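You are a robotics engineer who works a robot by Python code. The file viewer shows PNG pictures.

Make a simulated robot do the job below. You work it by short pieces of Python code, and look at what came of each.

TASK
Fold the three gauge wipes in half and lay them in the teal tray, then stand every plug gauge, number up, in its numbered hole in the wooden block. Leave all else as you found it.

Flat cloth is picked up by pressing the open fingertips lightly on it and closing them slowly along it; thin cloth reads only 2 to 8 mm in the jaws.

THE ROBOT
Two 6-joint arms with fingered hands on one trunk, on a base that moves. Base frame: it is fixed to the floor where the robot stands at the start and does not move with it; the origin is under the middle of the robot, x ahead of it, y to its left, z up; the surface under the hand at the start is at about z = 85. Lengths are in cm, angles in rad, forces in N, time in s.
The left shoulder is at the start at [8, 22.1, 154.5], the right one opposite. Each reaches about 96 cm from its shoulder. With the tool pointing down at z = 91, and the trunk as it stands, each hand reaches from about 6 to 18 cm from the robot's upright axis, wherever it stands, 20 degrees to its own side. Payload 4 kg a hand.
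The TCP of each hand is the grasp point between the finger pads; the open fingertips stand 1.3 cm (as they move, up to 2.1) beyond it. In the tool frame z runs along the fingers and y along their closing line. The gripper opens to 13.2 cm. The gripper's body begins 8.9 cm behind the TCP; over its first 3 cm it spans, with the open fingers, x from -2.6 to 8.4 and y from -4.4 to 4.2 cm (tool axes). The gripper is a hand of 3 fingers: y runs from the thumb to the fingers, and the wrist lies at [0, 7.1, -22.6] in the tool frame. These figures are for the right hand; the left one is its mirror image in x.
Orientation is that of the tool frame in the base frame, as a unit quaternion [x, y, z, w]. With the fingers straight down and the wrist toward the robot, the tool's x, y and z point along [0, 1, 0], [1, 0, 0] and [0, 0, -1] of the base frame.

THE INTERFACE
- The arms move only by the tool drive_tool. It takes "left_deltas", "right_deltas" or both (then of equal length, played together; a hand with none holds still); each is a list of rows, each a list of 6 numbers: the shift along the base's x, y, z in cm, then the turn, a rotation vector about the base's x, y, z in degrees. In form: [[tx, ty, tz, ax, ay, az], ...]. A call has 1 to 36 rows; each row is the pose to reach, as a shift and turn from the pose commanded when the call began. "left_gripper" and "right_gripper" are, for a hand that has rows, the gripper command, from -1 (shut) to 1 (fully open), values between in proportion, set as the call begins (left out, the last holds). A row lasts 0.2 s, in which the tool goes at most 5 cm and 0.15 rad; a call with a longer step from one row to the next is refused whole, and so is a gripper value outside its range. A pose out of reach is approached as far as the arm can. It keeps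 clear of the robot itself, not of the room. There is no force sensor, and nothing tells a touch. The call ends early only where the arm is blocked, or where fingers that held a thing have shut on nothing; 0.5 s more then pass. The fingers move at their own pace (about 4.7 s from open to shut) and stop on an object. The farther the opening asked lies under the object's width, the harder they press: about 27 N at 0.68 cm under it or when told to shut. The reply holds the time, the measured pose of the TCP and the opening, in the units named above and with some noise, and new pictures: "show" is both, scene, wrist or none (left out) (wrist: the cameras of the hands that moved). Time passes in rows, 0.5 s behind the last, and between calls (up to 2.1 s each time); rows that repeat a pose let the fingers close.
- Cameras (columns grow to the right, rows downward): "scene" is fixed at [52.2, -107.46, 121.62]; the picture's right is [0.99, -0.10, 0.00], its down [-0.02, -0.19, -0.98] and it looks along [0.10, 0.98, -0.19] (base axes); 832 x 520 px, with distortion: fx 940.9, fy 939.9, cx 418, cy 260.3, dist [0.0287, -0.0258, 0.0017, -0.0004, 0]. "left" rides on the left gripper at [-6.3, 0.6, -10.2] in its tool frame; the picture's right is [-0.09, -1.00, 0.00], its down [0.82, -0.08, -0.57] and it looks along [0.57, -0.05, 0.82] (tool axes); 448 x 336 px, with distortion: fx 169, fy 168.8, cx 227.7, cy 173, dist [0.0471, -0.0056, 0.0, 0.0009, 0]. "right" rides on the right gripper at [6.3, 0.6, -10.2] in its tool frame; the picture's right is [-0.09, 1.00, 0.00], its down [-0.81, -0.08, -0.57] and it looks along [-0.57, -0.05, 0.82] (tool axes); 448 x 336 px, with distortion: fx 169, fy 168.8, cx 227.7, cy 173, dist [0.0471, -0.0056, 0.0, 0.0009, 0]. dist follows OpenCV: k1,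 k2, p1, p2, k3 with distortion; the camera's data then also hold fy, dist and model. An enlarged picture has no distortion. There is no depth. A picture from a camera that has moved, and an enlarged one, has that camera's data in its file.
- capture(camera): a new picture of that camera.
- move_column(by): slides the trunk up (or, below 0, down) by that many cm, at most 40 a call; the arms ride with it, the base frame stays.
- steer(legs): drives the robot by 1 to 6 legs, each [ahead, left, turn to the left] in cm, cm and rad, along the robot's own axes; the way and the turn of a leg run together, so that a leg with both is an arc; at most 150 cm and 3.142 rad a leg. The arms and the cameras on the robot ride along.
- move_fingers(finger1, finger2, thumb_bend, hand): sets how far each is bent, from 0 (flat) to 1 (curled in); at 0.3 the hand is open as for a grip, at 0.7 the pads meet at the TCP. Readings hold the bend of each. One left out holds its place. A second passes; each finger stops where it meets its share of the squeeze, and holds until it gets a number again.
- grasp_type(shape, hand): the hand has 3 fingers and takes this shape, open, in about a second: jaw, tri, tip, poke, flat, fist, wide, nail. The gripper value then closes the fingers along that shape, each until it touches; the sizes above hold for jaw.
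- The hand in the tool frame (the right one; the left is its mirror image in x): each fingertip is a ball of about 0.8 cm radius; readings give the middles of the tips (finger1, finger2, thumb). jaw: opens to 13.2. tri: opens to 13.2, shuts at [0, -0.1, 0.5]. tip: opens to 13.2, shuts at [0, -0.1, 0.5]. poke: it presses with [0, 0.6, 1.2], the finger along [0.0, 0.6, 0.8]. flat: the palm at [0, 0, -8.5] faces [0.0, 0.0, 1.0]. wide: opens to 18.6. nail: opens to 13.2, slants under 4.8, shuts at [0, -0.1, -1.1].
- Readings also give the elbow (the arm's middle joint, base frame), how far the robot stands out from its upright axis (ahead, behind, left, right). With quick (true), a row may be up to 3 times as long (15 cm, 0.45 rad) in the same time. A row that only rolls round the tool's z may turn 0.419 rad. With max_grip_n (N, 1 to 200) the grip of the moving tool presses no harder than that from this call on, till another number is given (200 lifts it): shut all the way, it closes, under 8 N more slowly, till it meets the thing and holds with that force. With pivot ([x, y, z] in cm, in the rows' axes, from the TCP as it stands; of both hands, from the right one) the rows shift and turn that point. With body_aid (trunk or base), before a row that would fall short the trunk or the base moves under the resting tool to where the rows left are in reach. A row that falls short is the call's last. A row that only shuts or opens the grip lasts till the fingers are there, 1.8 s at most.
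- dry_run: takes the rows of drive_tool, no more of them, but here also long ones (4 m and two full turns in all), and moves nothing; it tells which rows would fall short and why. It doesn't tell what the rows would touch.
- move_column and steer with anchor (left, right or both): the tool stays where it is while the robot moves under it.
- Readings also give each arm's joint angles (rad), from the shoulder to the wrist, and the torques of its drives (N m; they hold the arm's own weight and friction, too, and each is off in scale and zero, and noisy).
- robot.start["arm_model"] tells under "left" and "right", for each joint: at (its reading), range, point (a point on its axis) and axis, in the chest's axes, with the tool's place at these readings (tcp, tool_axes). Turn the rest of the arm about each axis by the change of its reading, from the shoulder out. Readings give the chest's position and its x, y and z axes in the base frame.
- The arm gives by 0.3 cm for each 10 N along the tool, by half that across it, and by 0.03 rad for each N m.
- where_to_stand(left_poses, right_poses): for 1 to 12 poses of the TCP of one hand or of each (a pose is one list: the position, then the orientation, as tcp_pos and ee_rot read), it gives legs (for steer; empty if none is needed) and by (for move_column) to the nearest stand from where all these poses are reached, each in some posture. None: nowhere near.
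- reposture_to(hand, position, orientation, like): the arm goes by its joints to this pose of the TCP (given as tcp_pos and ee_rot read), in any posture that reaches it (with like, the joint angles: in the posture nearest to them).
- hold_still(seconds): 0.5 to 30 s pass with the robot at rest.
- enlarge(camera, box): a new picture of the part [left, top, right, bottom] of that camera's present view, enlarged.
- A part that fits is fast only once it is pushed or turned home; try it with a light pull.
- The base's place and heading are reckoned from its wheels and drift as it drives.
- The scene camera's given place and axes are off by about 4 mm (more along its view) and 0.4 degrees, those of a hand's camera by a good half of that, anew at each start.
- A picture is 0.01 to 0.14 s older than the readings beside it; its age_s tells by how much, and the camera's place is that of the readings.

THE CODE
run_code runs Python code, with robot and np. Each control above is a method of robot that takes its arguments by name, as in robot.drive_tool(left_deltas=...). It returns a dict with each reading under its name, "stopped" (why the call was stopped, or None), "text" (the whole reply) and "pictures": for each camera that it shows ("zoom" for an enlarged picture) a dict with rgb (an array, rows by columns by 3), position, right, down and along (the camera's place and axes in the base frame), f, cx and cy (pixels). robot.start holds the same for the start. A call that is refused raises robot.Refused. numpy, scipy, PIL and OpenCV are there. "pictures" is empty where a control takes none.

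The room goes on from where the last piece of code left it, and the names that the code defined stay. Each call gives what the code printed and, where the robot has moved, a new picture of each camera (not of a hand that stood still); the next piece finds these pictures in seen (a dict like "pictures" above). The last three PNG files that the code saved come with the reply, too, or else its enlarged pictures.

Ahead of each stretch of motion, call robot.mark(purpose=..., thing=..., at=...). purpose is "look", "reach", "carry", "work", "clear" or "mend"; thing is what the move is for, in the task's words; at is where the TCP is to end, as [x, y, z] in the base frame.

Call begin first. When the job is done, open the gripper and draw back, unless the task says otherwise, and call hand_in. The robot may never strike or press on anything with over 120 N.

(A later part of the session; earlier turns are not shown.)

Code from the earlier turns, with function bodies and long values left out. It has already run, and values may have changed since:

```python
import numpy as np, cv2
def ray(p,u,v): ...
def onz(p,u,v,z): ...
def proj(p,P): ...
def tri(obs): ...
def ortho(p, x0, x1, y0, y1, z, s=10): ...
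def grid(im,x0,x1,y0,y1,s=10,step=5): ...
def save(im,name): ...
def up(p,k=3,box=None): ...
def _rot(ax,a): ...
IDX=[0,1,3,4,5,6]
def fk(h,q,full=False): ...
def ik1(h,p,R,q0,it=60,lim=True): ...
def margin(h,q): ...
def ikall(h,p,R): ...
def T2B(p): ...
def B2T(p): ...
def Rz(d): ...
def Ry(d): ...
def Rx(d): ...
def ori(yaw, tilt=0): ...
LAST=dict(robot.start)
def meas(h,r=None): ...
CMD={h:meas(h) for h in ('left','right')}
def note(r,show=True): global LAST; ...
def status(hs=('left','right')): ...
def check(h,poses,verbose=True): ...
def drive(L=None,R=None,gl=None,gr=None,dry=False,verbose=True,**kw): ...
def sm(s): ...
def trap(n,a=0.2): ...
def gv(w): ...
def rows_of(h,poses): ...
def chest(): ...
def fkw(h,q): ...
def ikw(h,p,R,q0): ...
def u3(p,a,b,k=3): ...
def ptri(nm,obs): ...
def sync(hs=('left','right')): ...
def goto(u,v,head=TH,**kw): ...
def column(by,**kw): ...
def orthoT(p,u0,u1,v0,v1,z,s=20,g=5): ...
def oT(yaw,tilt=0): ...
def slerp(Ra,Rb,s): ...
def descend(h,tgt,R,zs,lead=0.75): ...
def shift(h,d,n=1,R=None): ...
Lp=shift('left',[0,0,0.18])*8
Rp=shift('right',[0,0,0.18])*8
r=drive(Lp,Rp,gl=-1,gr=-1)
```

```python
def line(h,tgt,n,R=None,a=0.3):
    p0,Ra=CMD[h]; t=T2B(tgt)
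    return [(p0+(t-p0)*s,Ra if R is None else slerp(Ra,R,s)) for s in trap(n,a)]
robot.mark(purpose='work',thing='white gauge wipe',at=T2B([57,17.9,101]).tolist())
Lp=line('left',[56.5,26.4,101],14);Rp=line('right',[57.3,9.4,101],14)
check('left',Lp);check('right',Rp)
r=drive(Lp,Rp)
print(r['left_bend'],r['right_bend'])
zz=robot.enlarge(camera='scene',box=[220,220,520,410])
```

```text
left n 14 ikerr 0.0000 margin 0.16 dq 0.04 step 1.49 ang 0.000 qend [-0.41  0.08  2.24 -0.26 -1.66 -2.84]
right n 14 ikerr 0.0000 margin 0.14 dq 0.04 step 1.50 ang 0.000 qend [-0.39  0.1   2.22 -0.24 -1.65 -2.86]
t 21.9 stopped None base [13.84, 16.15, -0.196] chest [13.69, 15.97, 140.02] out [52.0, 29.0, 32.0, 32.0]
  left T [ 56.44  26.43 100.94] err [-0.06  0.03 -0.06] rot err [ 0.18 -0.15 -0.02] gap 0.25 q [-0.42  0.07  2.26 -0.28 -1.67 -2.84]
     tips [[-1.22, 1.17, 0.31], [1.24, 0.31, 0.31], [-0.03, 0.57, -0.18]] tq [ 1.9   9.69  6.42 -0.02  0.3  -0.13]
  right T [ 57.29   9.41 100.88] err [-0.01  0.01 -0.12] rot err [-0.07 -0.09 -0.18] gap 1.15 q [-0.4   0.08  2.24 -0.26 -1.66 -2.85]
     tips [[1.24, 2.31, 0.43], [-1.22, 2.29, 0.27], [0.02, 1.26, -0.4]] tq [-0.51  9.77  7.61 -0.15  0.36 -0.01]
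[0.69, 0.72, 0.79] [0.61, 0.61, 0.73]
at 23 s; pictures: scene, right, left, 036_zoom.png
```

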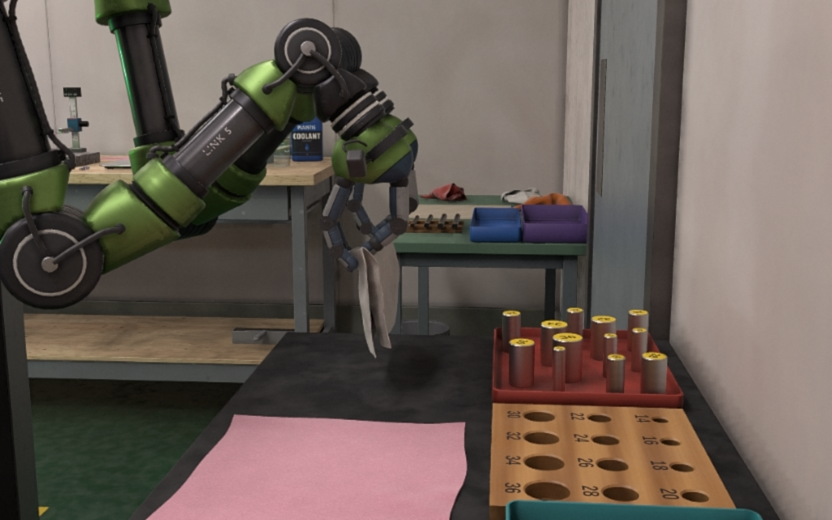

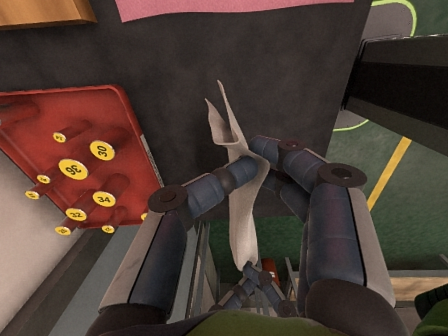

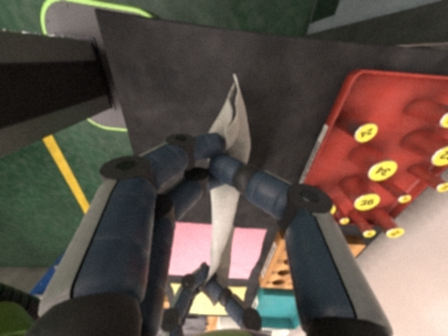

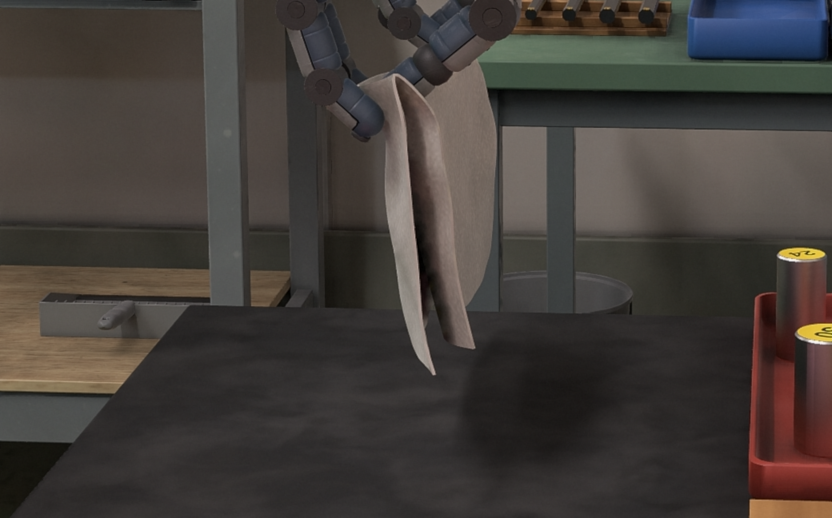

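```python
P3=dict(seen); z3s=zz['pictures']['zoom']
ptri('corner a',[(z3s,434,375),(P3['right'],218.5,80)])
ptri('corner b',[(z3s,475,349),(P3['right'],206,98)])
ptri('fold end',[(z3s,397,75),(P3['right'],231,147)])
robot.mark(purpose='carry',thing='white gauge wipe',at=T2B([79,-41.5,87.8]).tolist())
r=goto(10.3,-41.3)
```

```text
corner a B [57.84 -5.59 90.25] T [57.86  5.39 90.25] [0.12, 0.12]
corner b B [59.64 -4.41 90.95] T [59.4   6.9  90.95] [0.12, 0.12]
fold end B [ 56.88  -3.48 102.52] T [ 56.52   7.29 102.52] [0.21, 0.21]
leg [-0.054356276192309386, -59.76713068391215, 0.006631776158615266]
t 30.4 stopped stopped in leg 1: the robot was blocked (the scanner: something stands in the base's way); the commanded pose is now the measured one base [2.36, -38.15, -0.198] chest [2.79, -38.1, 140.02] out [52.0, 29.0, 32.0, 32.0]
  left T [ 55.96 -28.9  100.91] err [0. 0. 0.] rot err [0. 0. 0.] gap 0.25 q [-0.42  0.07  2.26 -0.27 -1.67 -2.84]
     tips [[-1.22, 1.17, 0.31], [1.24, 0.31, 0.31], [-0.03, 0.57, -0.18]] tq [ 2.15  9.73  5.87 -0.08  0.38 -0.16]
  right T [ 56.73 -45.92 100.86] err [0. 0. 0.] rot err [0. 0. 0.] gap 1.15 q [-0.4   0.08  2.24 -0.26 -1.66 -2.85]
     tips [[1.24, 2.31, 0.43], [-1.22, 2.29, 0.27], [0.02, 1.26, -0.4]] tq [-0.74  9.58  6.86 -0.19  0.47  0.04]
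base T [  9.5  -37.02   0.  ] -11.344564343590301
at 30 s; pictures: scene, right, left
```

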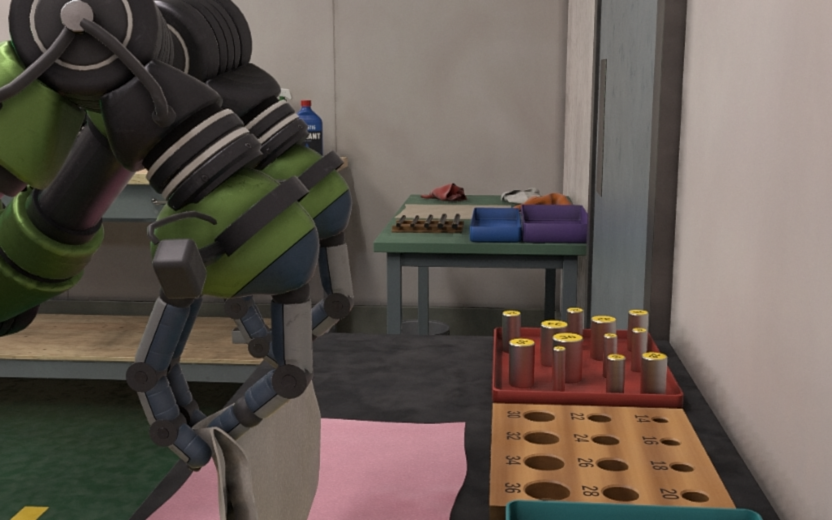

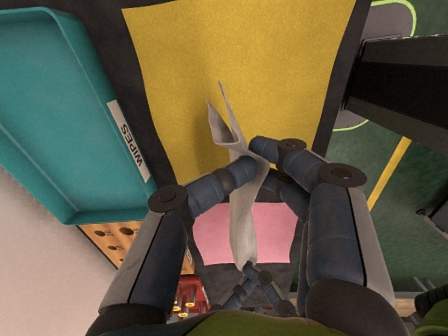

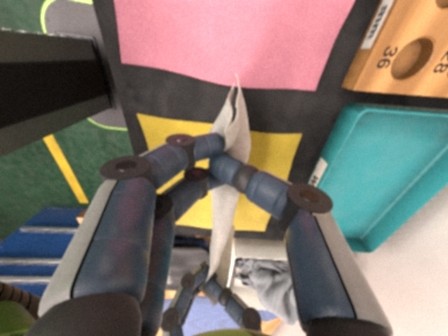

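```python
P4=dict(seen)
B=(38,98,-62,-20)
save(np.hstack([orthoT(P4['left'],*B,85.2,15),orthoT(P4['right'],*B,85.2,15)]),'a.png')
save(np.hstack([orthoT(P4['left'],*B,88.8,15),orthoT(P4['right'],*B,88.8,15)]),'b.png')
for h,v in (('left',-33),('right',-50)):
    for u,z,tl in ((88.3,97,8),(79,87.8,8),(55.7,86.3,0)):
        q,e=ikw(h,T2B([u,v,z]),oT(180,tl),LAST[h+'_joint angles']); print(h,u,z,q[IDX],round(e,4))
```

```text
left 88.3 97 [-0.28  0.77  0.98 -0.26 -0.95 -2.79] 0.0
left 79 87.8 [-0.33  0.46  1.25 -0.31 -0.93 -2.72] 0.0001
left 55.7 86.3 [-0.52 -0.04  1.91 -0.35 -1.26 -2.61] 0.0
right 88.3 97 [-0.16  0.72  1.08 -0.13 -0.97 -2.97] 0.0
right 79 87.8 [-0.18  0.4   1.34 -0.16 -0.92 -2.93] 0.0
right 55.7 86.3 [-0.29 -0.13  2.   -0.19 -1.2  -2.85] 0.0
at 30 s; pictures: a.png, b.png
```

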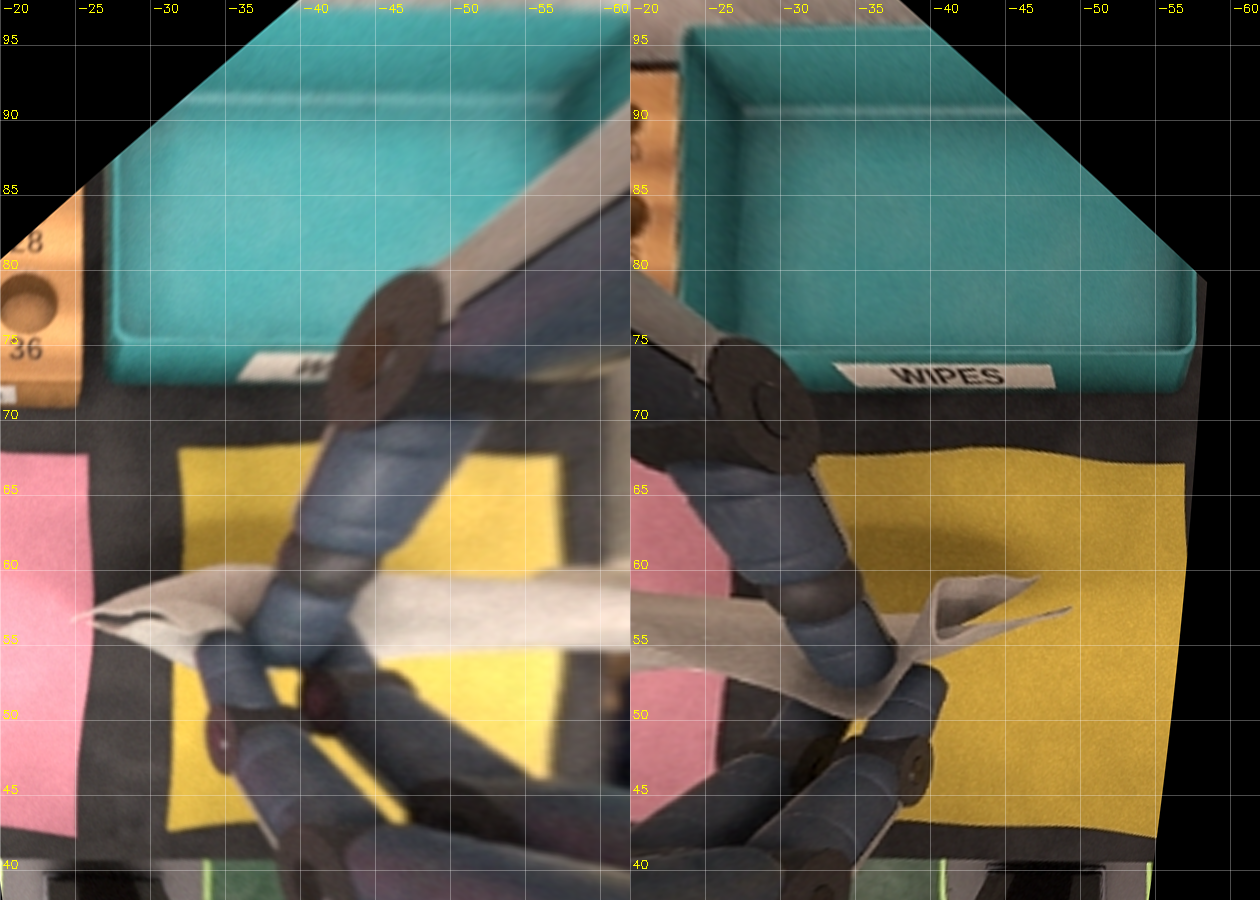

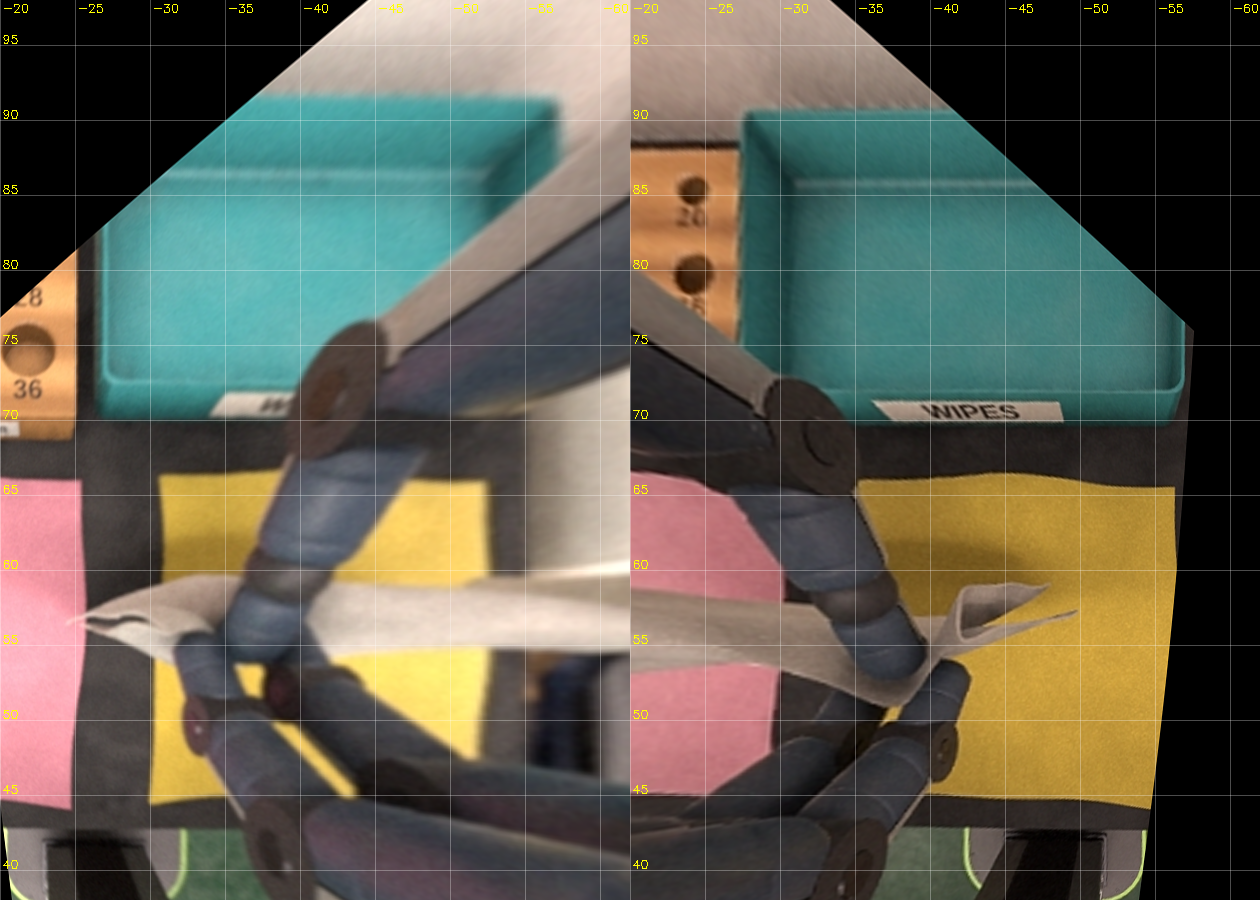

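```python
from scipy.interpolate import PchipInterpolator, CubicSpline
def spline(h,pts,n,R=None,a=0.25,rs=1.0):
    p0,Ra=CMD[h]; P=np.array([B2T(p0)]+[np.array(p,float) for p in pts])
    d=np.r_[0,np.cumsum(np.maximum(1e-3,np.linalg.norm(np.diff(P,axis=0),axis=1)))]; d/=d[-1]
    f=PchipInterpolator(d,P,axis=0)
    return [(T2B(f(min(s,1))),Ra if R is None else slerp(Ra,R,sm(s/rs))) for s in trap(n,a)]
Lp=spline('left',[[72,-33,101.8],[83,-33.5,101.3],[86.5,-33.5,97]],20,oT(180,8),0.3)
Rp=spline('right',[[72.8,-50,101.8],[83.8,-50.5,101.3],[87.3,-50.5,97]],20,oT(175,8),0.3)
r=drive(Lp,Rp,dry=True)
if 'every row is in reach' in r['text']:
    r=drive(Lp,Rp)
```

```text
left n 20 ikerr 0.0001 margin 0.16 dq 0.10 step 2.55 ang 0.015 qend [-0.3   0.72  1.08 -0.27 -1.   -2.79]
right n 20 ikerr 0.0001 margin 0.06 dq 0.09 step 2.55 ang 0.017 qend [-0.16  0.68  1.14 -0.2  -1.01 -2.87]
every row is in reach
left fingertips at the last pose, as now bent (base frame): [[77.8, -47.8, 96.5], [78.2, -50.3, 96.7], [78.1, -49.1, 97.2]]
right fingertips at the last pose, as now bent (base frame): [[73.8, -66.6, 96.3], [74.4, -64.3, 96.4], [75.0, -65.7, 97.2]]
t 34.9 stopped None base [2.36, -38.15, -0.198] chest [3.04, -38.19, 140.01] out [82.0, 29.0, 31.0, 30.0]
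  left T [ 86.53 -33.53  97.  ] err [ 0.03 -0.03  0.  ] rot err [-0.21 -0.01 -0.07] gap 0.14 q [-0.3   0.69  1.13 -0.26 -1.02 -2.79]
     tips [[-1.21, 1.07, 0.27], [1.24, 0.31, 0.31], [-0.03, 0.57, -0.18]] tq [ 1.58 21.79  7.9  -0.09  0.37 -0.22]
  right T [ 87.29 -50.55  97.01] err [-0.01 -0.05  0.01] rot err [ 0.17 -0.03 -0.03] gap 1.13 q [-0.16  0.66  1.19 -0.19 -1.03 -2.87]
     tips [[1.24, 2.31, 0.43], [-1.22, 2.29, 0.27], [0.02, 1.26, -0.4]] tq [-0.2  19.84  8.43 -0.17  0.58 -0.08]
at 35 s; pictures: scene, right, left
```

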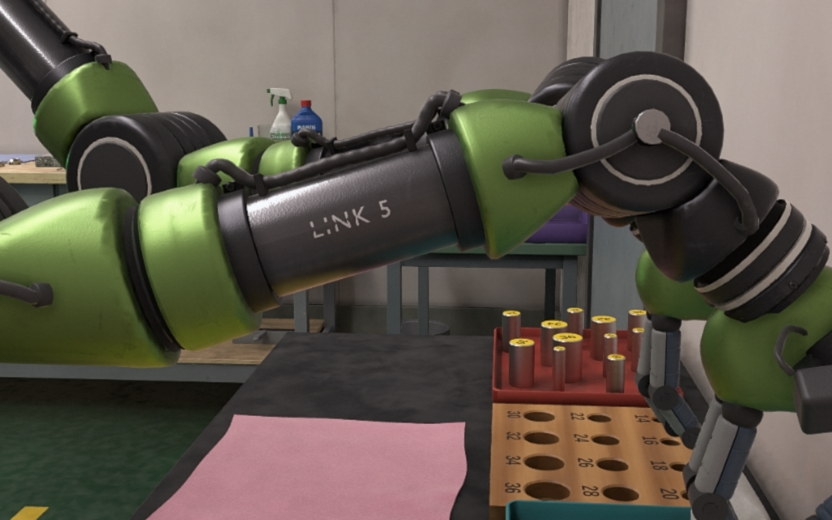

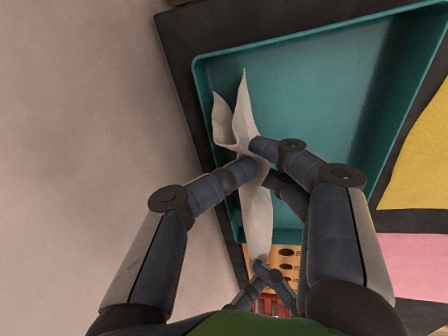

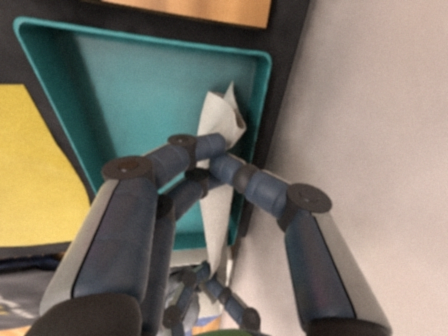

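```python
P5=dict(seen)
for nm,p,pts in (('R',P5['right'],[(244,68),(213,91)]),('L',P5['left'],[(233,81),(209,91)])):
    for a,b in pts: print(nm,[B2T(onz(p,a,b,z)) for z in (85.5,86.5,88)])
za=robot.enlarge(camera='right',box=[150,30,330,200])['pictures']['zoom']
zb=robot.enlarge(camera='left',box=[130,30,310,200])['pictures']['zoom']
save(np.hstack([up(zb,1.6),up(za,1.6)]),'a.png')
```

```text
R [array([ 86.1 , -55.08,  85.5 ]), array([ 86.03, -55.16,  86.5 ]), array([ 85.92, -55.28,  88.  ])]
R [array([ 89.95, -53.45,  85.5 ]), array([ 89.7 , -53.61,  86.5 ]), array([ 89.32, -53.84,  88.  ])]
L [array([ 88.38, -29.78,  85.5 ]), array([ 88.2 , -29.65,  86.5 ]), array([ 87.93, -29.47,  88.  ])]
L [array([ 85.72, -30.98,  85.5 ]), array([ 85.67, -30.8 ,  86.5 ]), array([ 85.59, -30.53,  88.  ])]
at 37 s; pictures: a.png
```

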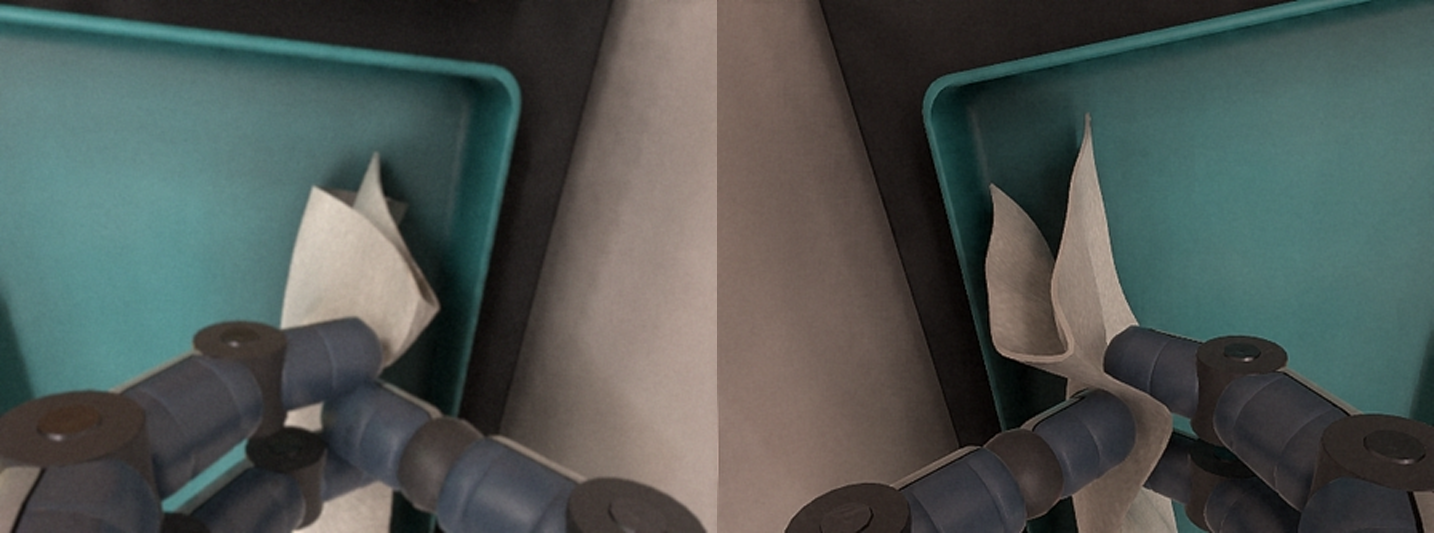

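```python
path=[(87.7,95.8),(86.3,94.6),(83.5,92.9),(80.5,90.7),(78.3,88.3)]
Lp=spline('left',[[u-0.4,-33.5,z] for u,z in path],18,oT(180,4),0.2)
Rp=spline('right',[[u+0.4,-50.5,z] for u,z in path],18,oT(177,4),0.2)
check('left',Lp);check('right',Rp)
r=drive(Lp,Rp)
```

```text
left n 18 ikerr 0.0001 margin 0.23 dq 0.05 step 1.07 ang 0.007 qend [-0.34  0.47  1.27 -0.28 -1.02 -2.74]
right n 18 ikerr 0.0001 margin 0.11 dq 0.05 step 1.07 ang 0.008 qend [-0.18  0.43  1.33 -0.18 -1.01 -2.89]
t 40.7 stopped None base [2.36, -38.15, -0.198] chest [2.95, -38.17, 140.01] out [73.0, 29.0, 31.0, 30.0]
  left T [ 77.92 -33.55  88.26] err [ 0.02 -0.05 -0.04] rot err [-0.01 -0.15 -0.11] gap 0.0 q [-0.34  0.46  1.29 -0.28 -1.02 -2.74]
     tips [[-1.24, 0.78, 0.15], [1.13, 0.32, 0.36], [0.01, 0.65, -0.38]] tq [ 1.43 17.36  7.2  -0.16  0.4  -0.07]
  right T [ 78.69 -50.54  88.25] err [-0.01 -0.04 -0.05] rot err [ 0.13 -0.22 -0.04] gap 1.13 q [-0.18  0.42  1.36 -0.17 -1.02 -2.88]
     tips [[1.24, 2.31, 0.43], [-1.22, 2.29, 0.27], [0.02, 1.26, -0.4]] tq [-0.08 15.39  7.89  0.    0.7   0.06]
at 41 s; pictures: scene, right, left
```

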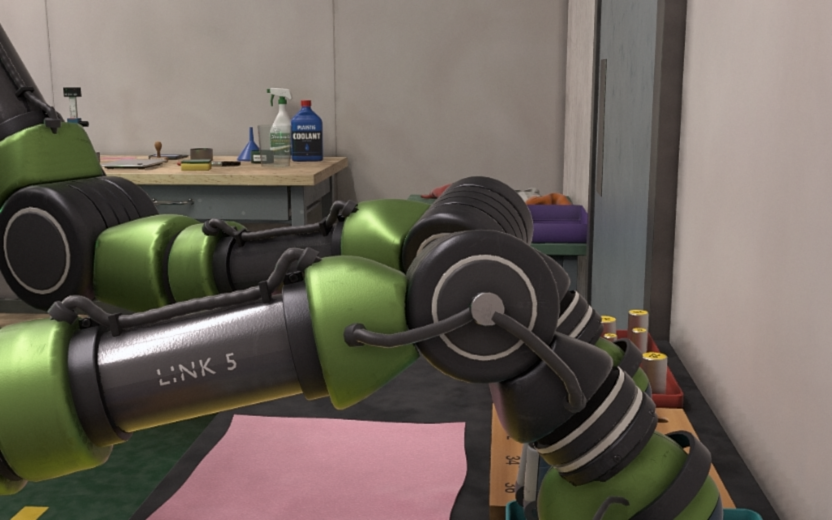

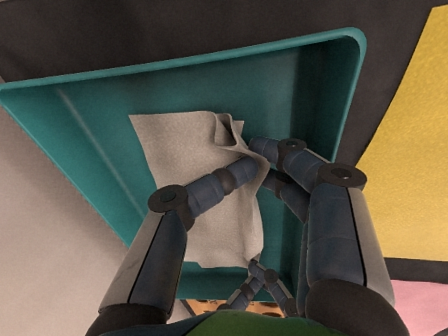

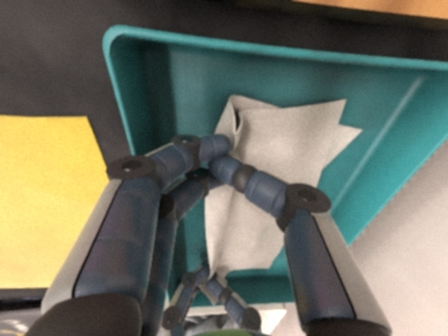

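```python
P6=dict(seen)
za=robot.enlarge(camera='right',box=[110,90,330,290])['pictures']['zoom']
zb=robot.enlarge(camera='left',box=[160,80,380,280])['pictures']['zoom']
save(np.hstack([up(zb,1.6),up(za,1.6)]),'a.png')
B=(68,95,-60,-24)
save(np.hstack([orthoT(P6['left'],*B,85.5,20),orthoT(P6['right'],*B,85.5,20)]),'b.png')
```

```text
at 41 s; pictures: a.png, b.png
```

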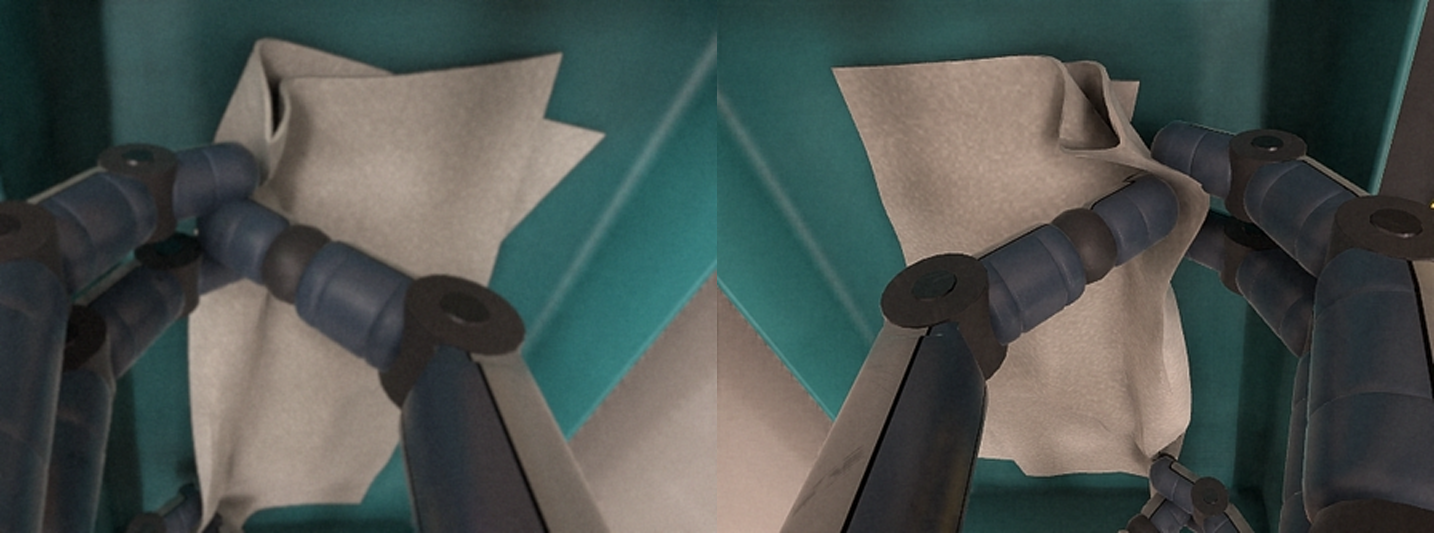

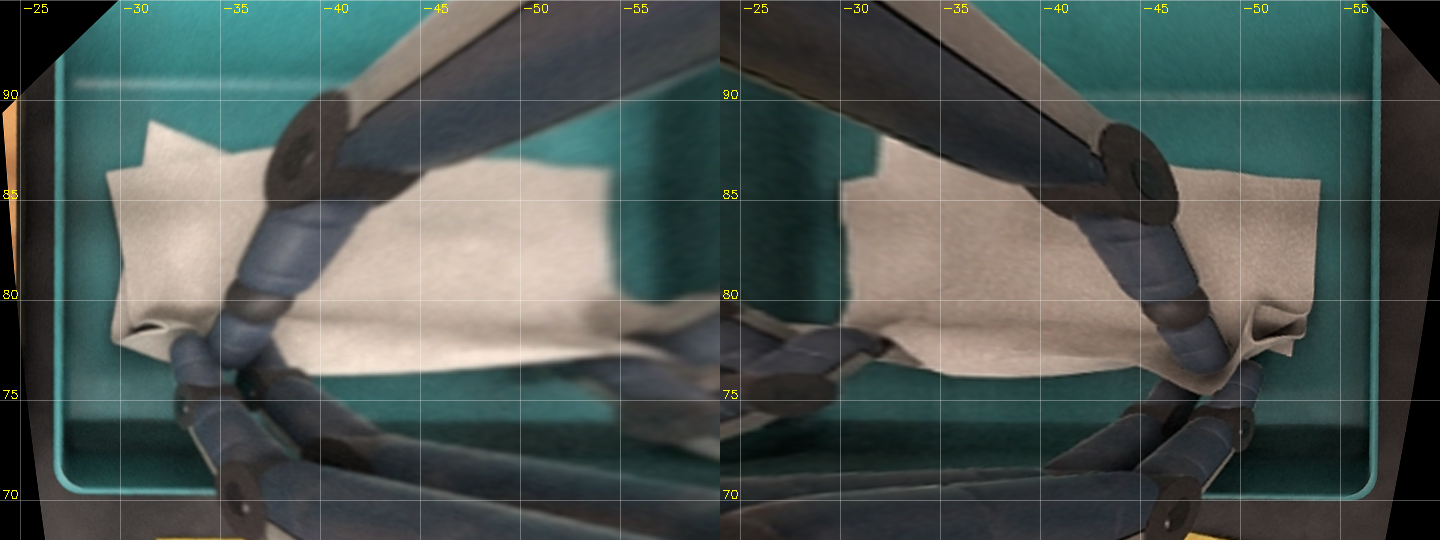

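```python
robot.mark(purpose='mend',thing='white gauge wipe',at=T2B([88,-42,99]).tolist())
path=[(80.5,94),(84,98.6),(88.0,99.3)]
Lp=spline('left',[[u-0.4,-33.5,z] for u,z in path],14,oT(180,8),0.3)
Rp=spline('right',[[u+0.4,-50.5,z] for u,z in path],14,oT(176,8),0.3)
check('left',Lp);check('right',Rp)
r=drive(Lp,Rp)
```

```text
left n 14 ikerr 0.0001 margin 0.20 dq 0.06 step 1.78 ang 0.011 qend [-0.29  0.76  1.07 -0.26 -1.03 -2.8 ]
right n 14 ikerr 0.0001 margin 0.09 dq 0.06 step 1.78 ang 0.011 qend [-0.16  0.73  1.13 -0.18 -1.04 -2.9 ]
t 42.9 stopped stopped in row 9 (left hand): the held thing left the tool; the commanded pose is now the measured one base [2.36, -38.15, -0.198] chest [3.04, -38.19, 140.01] out [78.0, 29.0, 31.0, 30.0]
  left T [ 82.72 -33.51  97.88] err [-4.88 -0.01 -1.42] rot err [ 0.08  1.25 -0.12] gap 0.0 q [-0.32  0.61  1.32 -0.26 -1.15 -2.81]
     tips [[-1.24, 1.49, 0.49], [1.21, 0.39, 0.58], [-0.01, 0.01, -0.02]] tq [ 2.41 20.86  7.02 -0.09  0.6  -0.21]
  right T [ 83.55 -50.51  97.93] err [-4.85 -0.01 -1.37] rot err [0.06 1.18 0.36] gap 1.13 q [-0.17  0.57  1.38 -0.17 -1.15 -2.91]
     tips [[1.24, 2.31, 0.43], [-1.22, 2.29, 0.27], [0.02, 1.26, -0.4]] tq [-0.54 17.78  8.08 -0.16  0.63  0.  ]
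STOPPED stopped in row 9 (left hand): the held thing left the tool; the commanded pose is now the measured one clock: 42.9
left_tcp_pos: [74.93, -48.48, 97.88]
left_ee_rot: [-0.635, 0.77, -0.045, 0.038]
left_finger_gap: 0.0
left_shape: jaw
left_bend: [0.66, 0.71, 0.74]
left_fingertips: [[-1.24, 1.49, 0.49], [1.21, 0.39, 0.58], [-0.01, 0.01, -0.02]]
left_joint angles: [-0.319, 0.606, 0.0, 1.321, -0.26, -1.148, -2.808]
left_joint torques: [2.41, 20.86, -0.76, 7.02, -0.09, 0.6, -0.21]
left_elbow: [36.0, -30.1, 111.4]
right_tcp_pos: [72.55, -65.33, 97.93]
right_ee_rot: [-0.611, 0.789, -0.044, 0.04]
right_finger_gap: 1.13
right_shape: jaw
right_bend: [0.61, 0.61, 0.73]
right_fingertips: [[1.24, 2.31, 0.43],
at 43 s; pictures: scene, right, left
```

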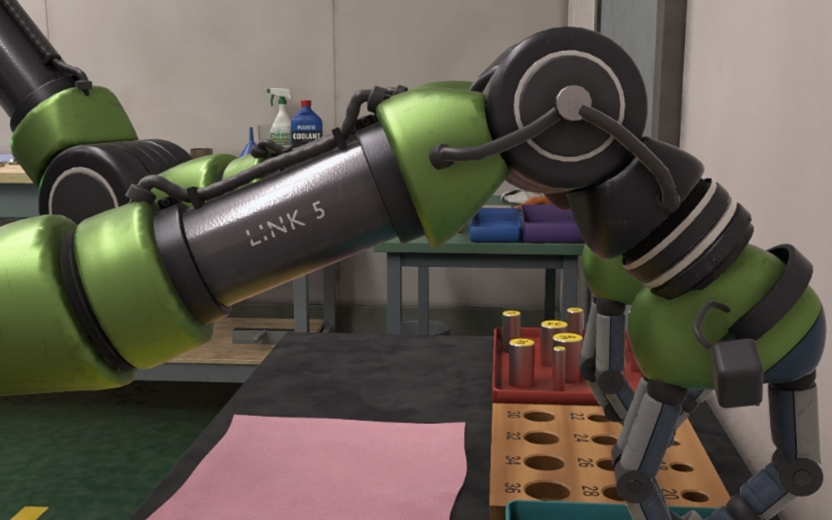

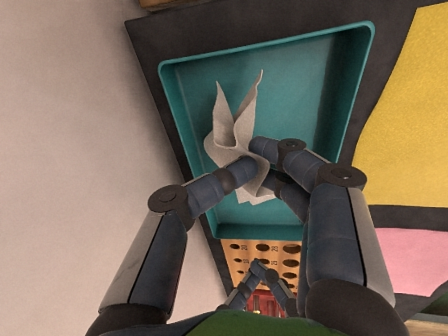

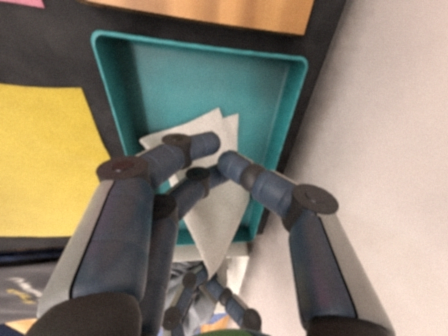

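```python
sync()
P7=dict(seen)
za=robot.enlarge(camera='right',box=[140,50,340,250])['pictures']['zoom']
zb=robot.enlarge(camera='left',box=[100,80,320,300])['pictures']['zoom']
save(np.hstack([up(zb,1.6),up(za,1.6)]),'a.png')
B=(68,95,-60,-24)
save(np.hstack([orthoT(P7['left'],*B,85.5,20),orthoT(P7['right'],*B,85.5,20)]),'b.png')
```

```text
at 44 s; pictures: a.png, b.png
```

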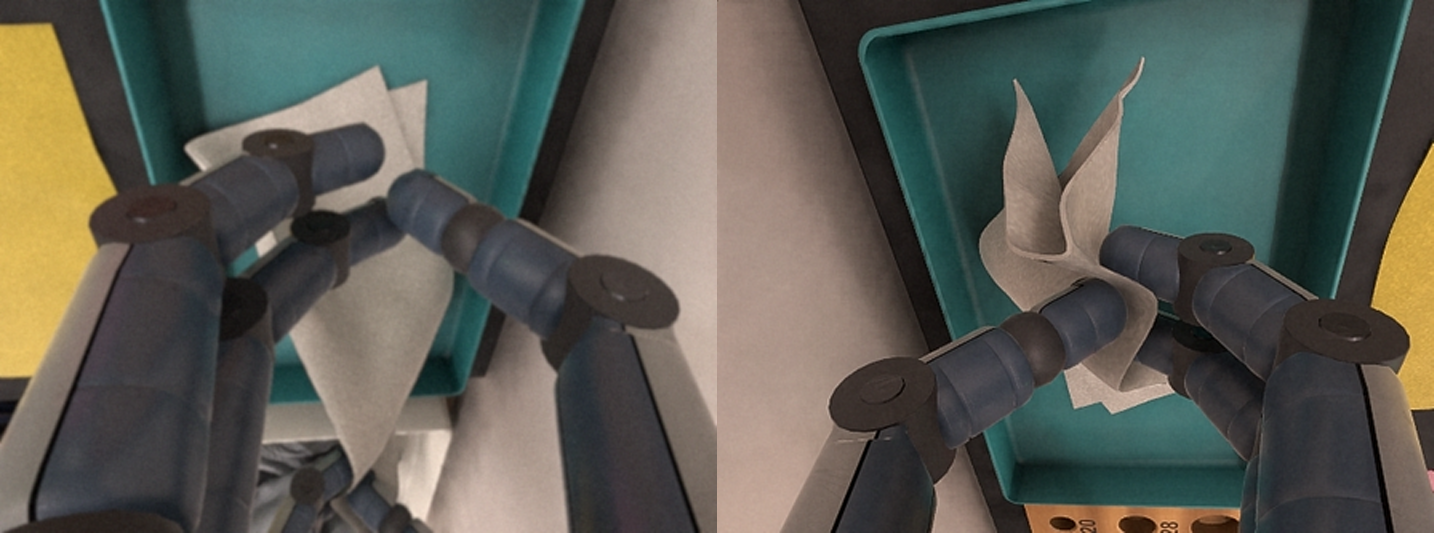

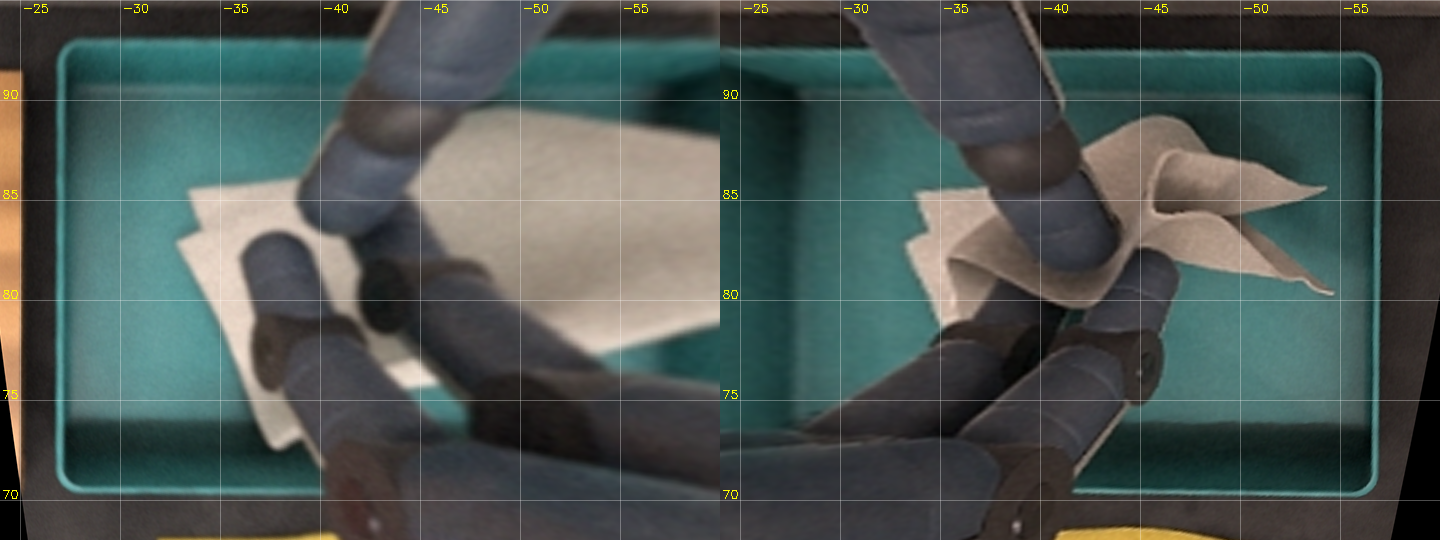

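```python
robot.mark(purpose='mend',thing='white gauge wipe',at=T2B([80,-37,86.9]).tolist())
Lp=line('left',[80.0,-35.5,92.5],10,oT(203,0))
r=drive(Lp,None,dry=True)
r=drive(Lp,None,gl=gv(5.5))
P8={'left':robot.capture(camera='left')['pictures']['left'],'right':robot.capture(camera='right')['pictures']['right']}
B=(68,95,-60,-24)
save(np.hstack([orthoT(P8['left'],*B,85.6,20),orthoT(P8['right'],*B,85.6,20)]),'b.png')
save(up(P8['left'],3),'a.png')
```

```text
left n 10 ikerr 0.0000 margin 0.31 dq 0.07 step 0.91 ang 0.060 qend [-0.39  0.66  1.08 -0.5  -1.26 -2.31]
every row is in reach
left fingertips at the last pose, as now bent (base frame): [[70.2, -49.0, 92.0], [71.5, -51.2, 91.9], [72.3, -49.8, 92.4]]
t 46.2 stopped None base [2.36, -38.15, -0.198] chest [3.0, -38.2, 140.02] out [78.0, 29.0, 31.0, 30.0]
  left T [ 80.01 -35.54  92.54] err [ 0.01 -0.04  0.04] rot err [ 0.11  0.2  -0.06] gap 5.57 q [-0.39  0.65  1.11 -0.51 -1.27 -2.31]
     tips [[-1.22, 3.46, 0.48], [1.23, 3.58, 0.5], [0.01, -3.72, 0.37]] tq [ 1.7  21.09  6.59 -0.21  0.12 -0.06]
at 46 s; pictures: scene, left, b.png, a.png
```

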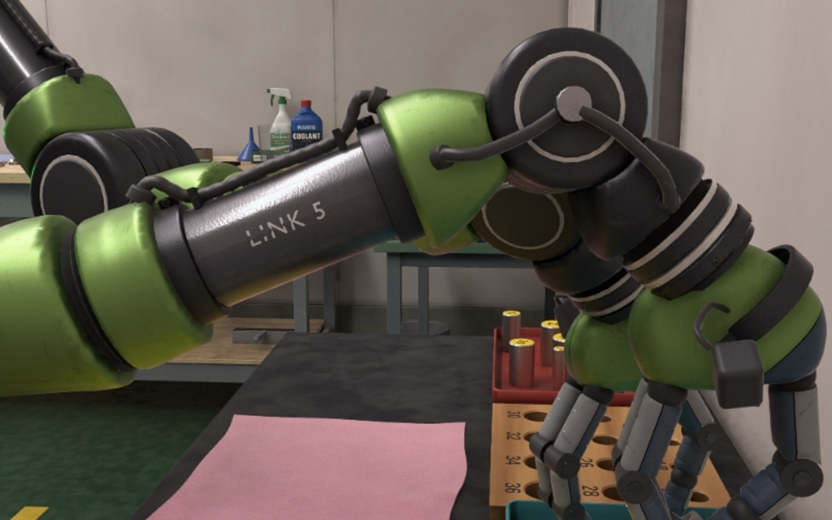

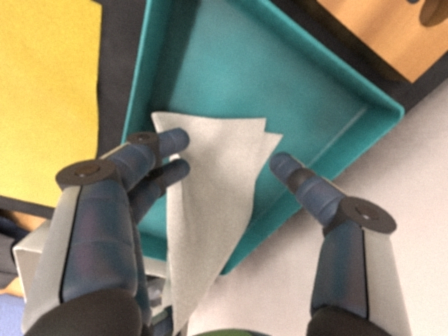

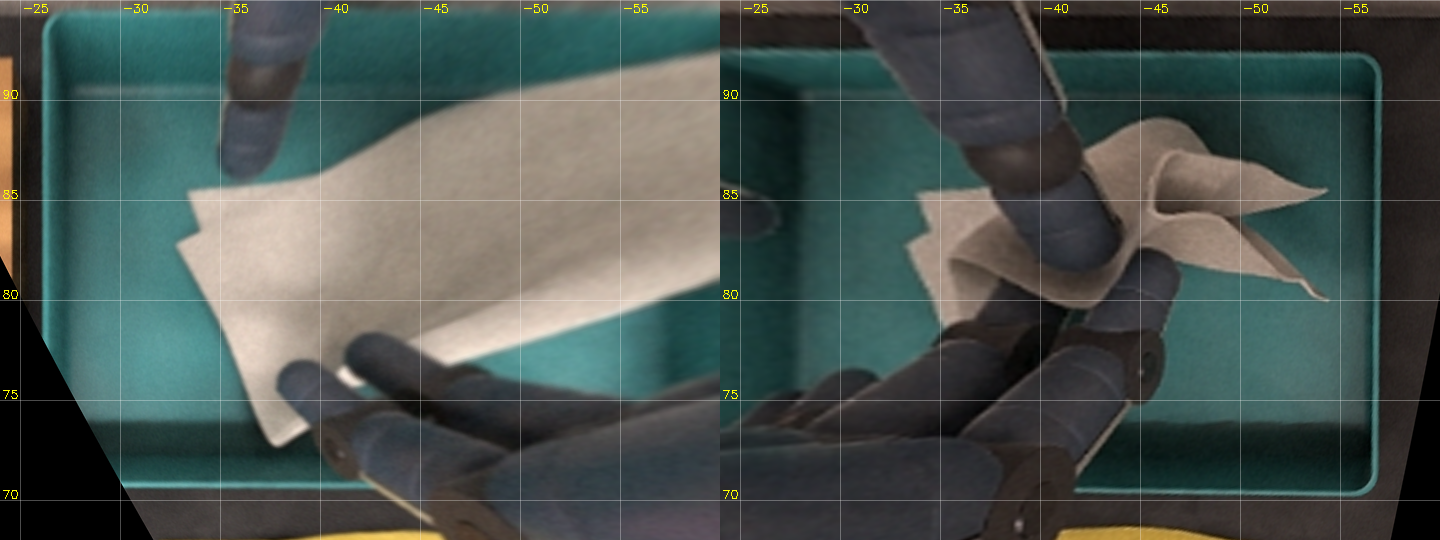

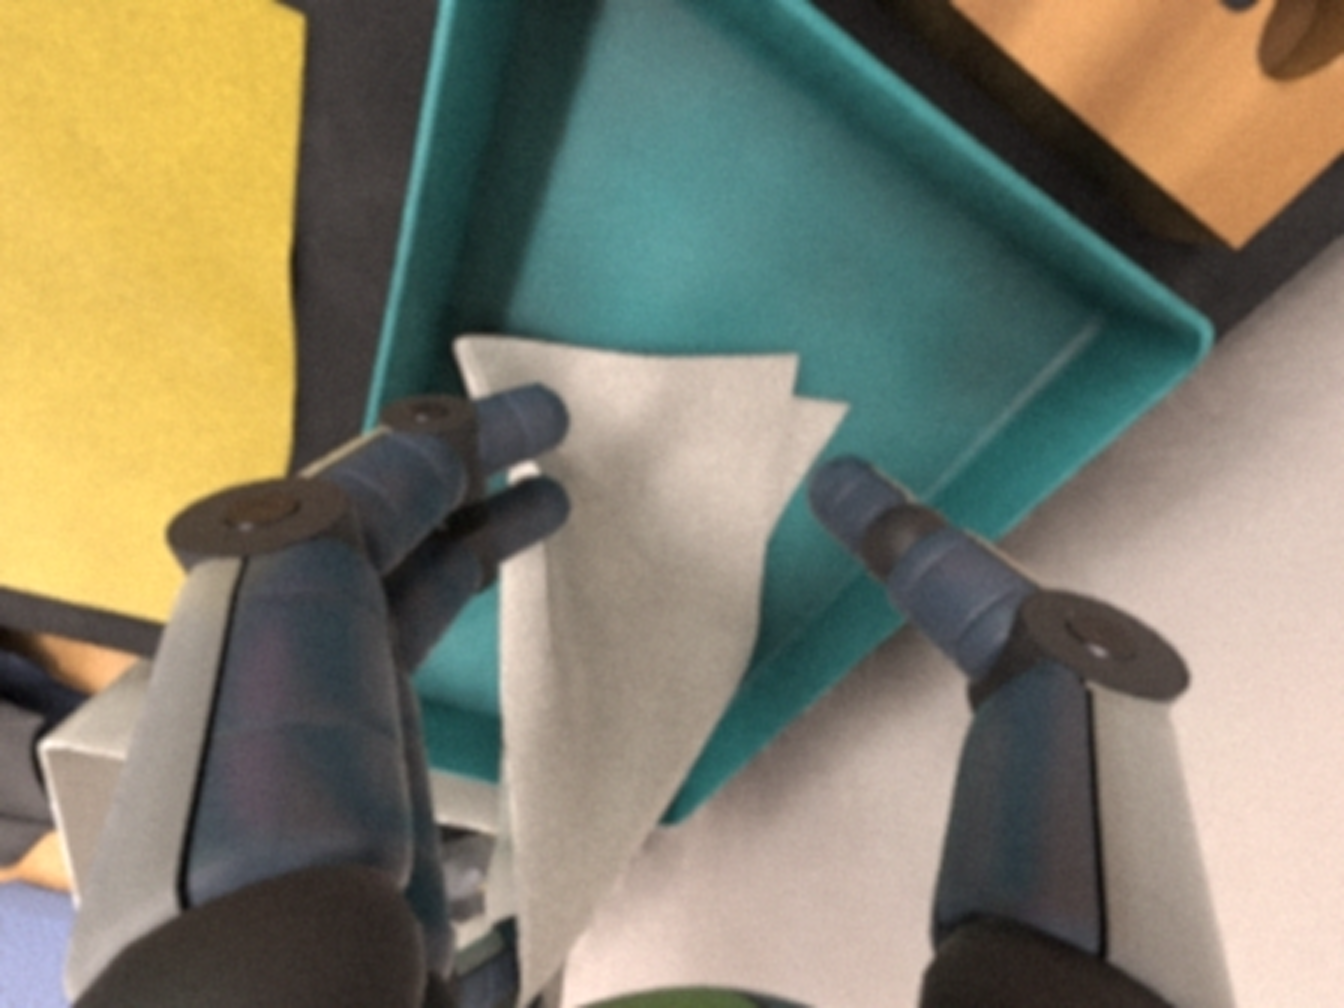

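```python
Lp=descend('left',[79.5,-37.5,86.85],oT(203,0),[0.1,0.3,0.55,0.75,0.88,0.95,0.99,1],0.7)
r=drive(Lp,None,gl=gv(4.5))
```

```text
t 48.0 stopped None base [2.36, -38.15, -0.198] chest [2.97, -38.2, 140.02] out [78.0, 29.0, 32.0, 30.0]
  left T [ 79.5  -37.51  86.99] err [ 0.   -0.01  0.14] rot err [ 0.11  0.2  -0.06] gap 4.53 q [-0.42  0.67  0.92 -0.55 -1.14 -2.19]
     tips [[-1.21, 2.94, 0.5], [1.16, 3.1, 0.48], [-0.05, -3.01, 0.39]] tq [ 1.66 19.88  6.1  -0.31  0.22 -0.09]
at 48 s; pictures: scene, left
```

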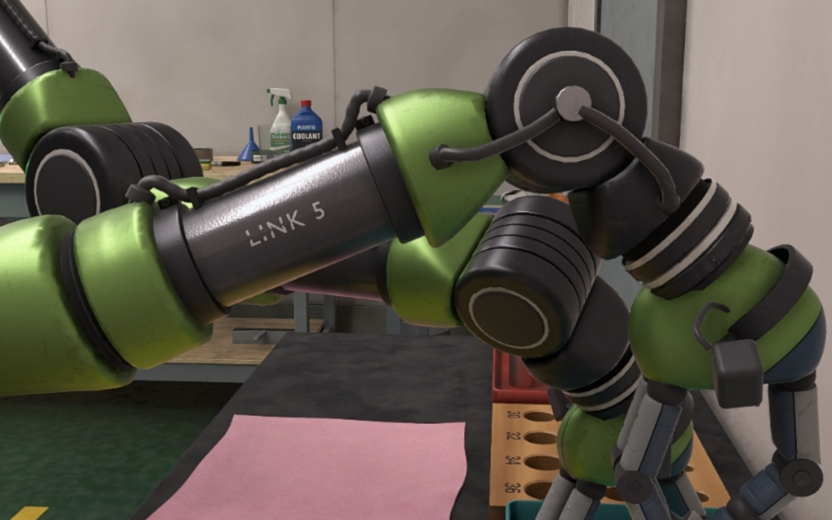

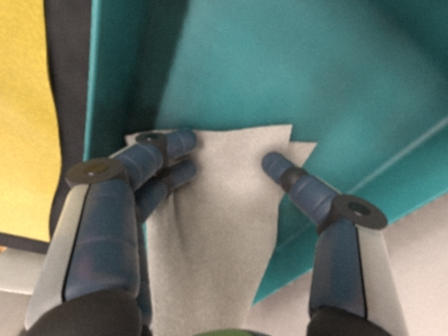

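```python
Lp=line('left',[82.0,-37.5,86.85],12,oT(197,0))
Rp=line('right',[87.8,-49.8,98.0],12,oT(178,18))
check('left',Lp);check('right',Rp)
r=drive(Lp,Rp)
def look(B=(68,95,-60,-24),z=85.6,s=20,name='b.png'):
    P={c:robot.capture(camera=c)['pictures'][c] for c in ('left','right')}
    save(np.hstack([orthoT(P['left'],*B,z,s),orthoT(P['right'],*B,z,s)]),name); return P
P9=look()
save(np.hstack([up(P9['left'],3,(110,50,350,336)),up(P9['right'],3,(110,50,350,336))]),'a.png')
```

```text
left n 12 ikerr 0.0001 margin 0.70 dq 0.04 step 0.30 ang 0.012 qend [-0.4   0.77  0.73 -0.52 -0.99 -2.27]
right n 12 ikerr 0.0000 margin 0.09 dq 0.04 step 0.51 ang 0.023 qend [-0.18  0.58  1.29 -0.21 -0.88 -2.89]
t 50.9 stopped None base [2.36, -38.15, -0.198] chest [2.97, -38.2, 140.02] out [81.0, 29.0, 31.0, 30.0]
  left T [ 82.04 -37.48  86.97] err [0.04 0.02 0.12] rot err [0.02 0.26 0.01] gap 4.6 q [-0.4   0.75  0.78 -0.51 -1.02 -2.28]
     tips [[-1.25, 3.15, 0.44], [1.2, 3.09, 0.49], [-0.03, -3.2, 0.38]] tq [ 1.91 20.79  6.   -0.06  0.18 -0.12]
  right T [ 87.73 -49.83  97.99] err [-0.07 -0.03 -0.01] rot err [ 0.03 -0.03 -0.13] gap 1.13 q [-0.18  0.57  1.32 -0.21 -0.89 -2.89]
     tips [[1.24, 2.31, 0.43], [-1.22, 2.29, 0.27], [0.02, 1.26, -0.4]] tq [ 0.26 19.6   8.8  -0.21  0.73  0.06]
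at 52 s; pictures: scene, right, left, b.png, a.png
```

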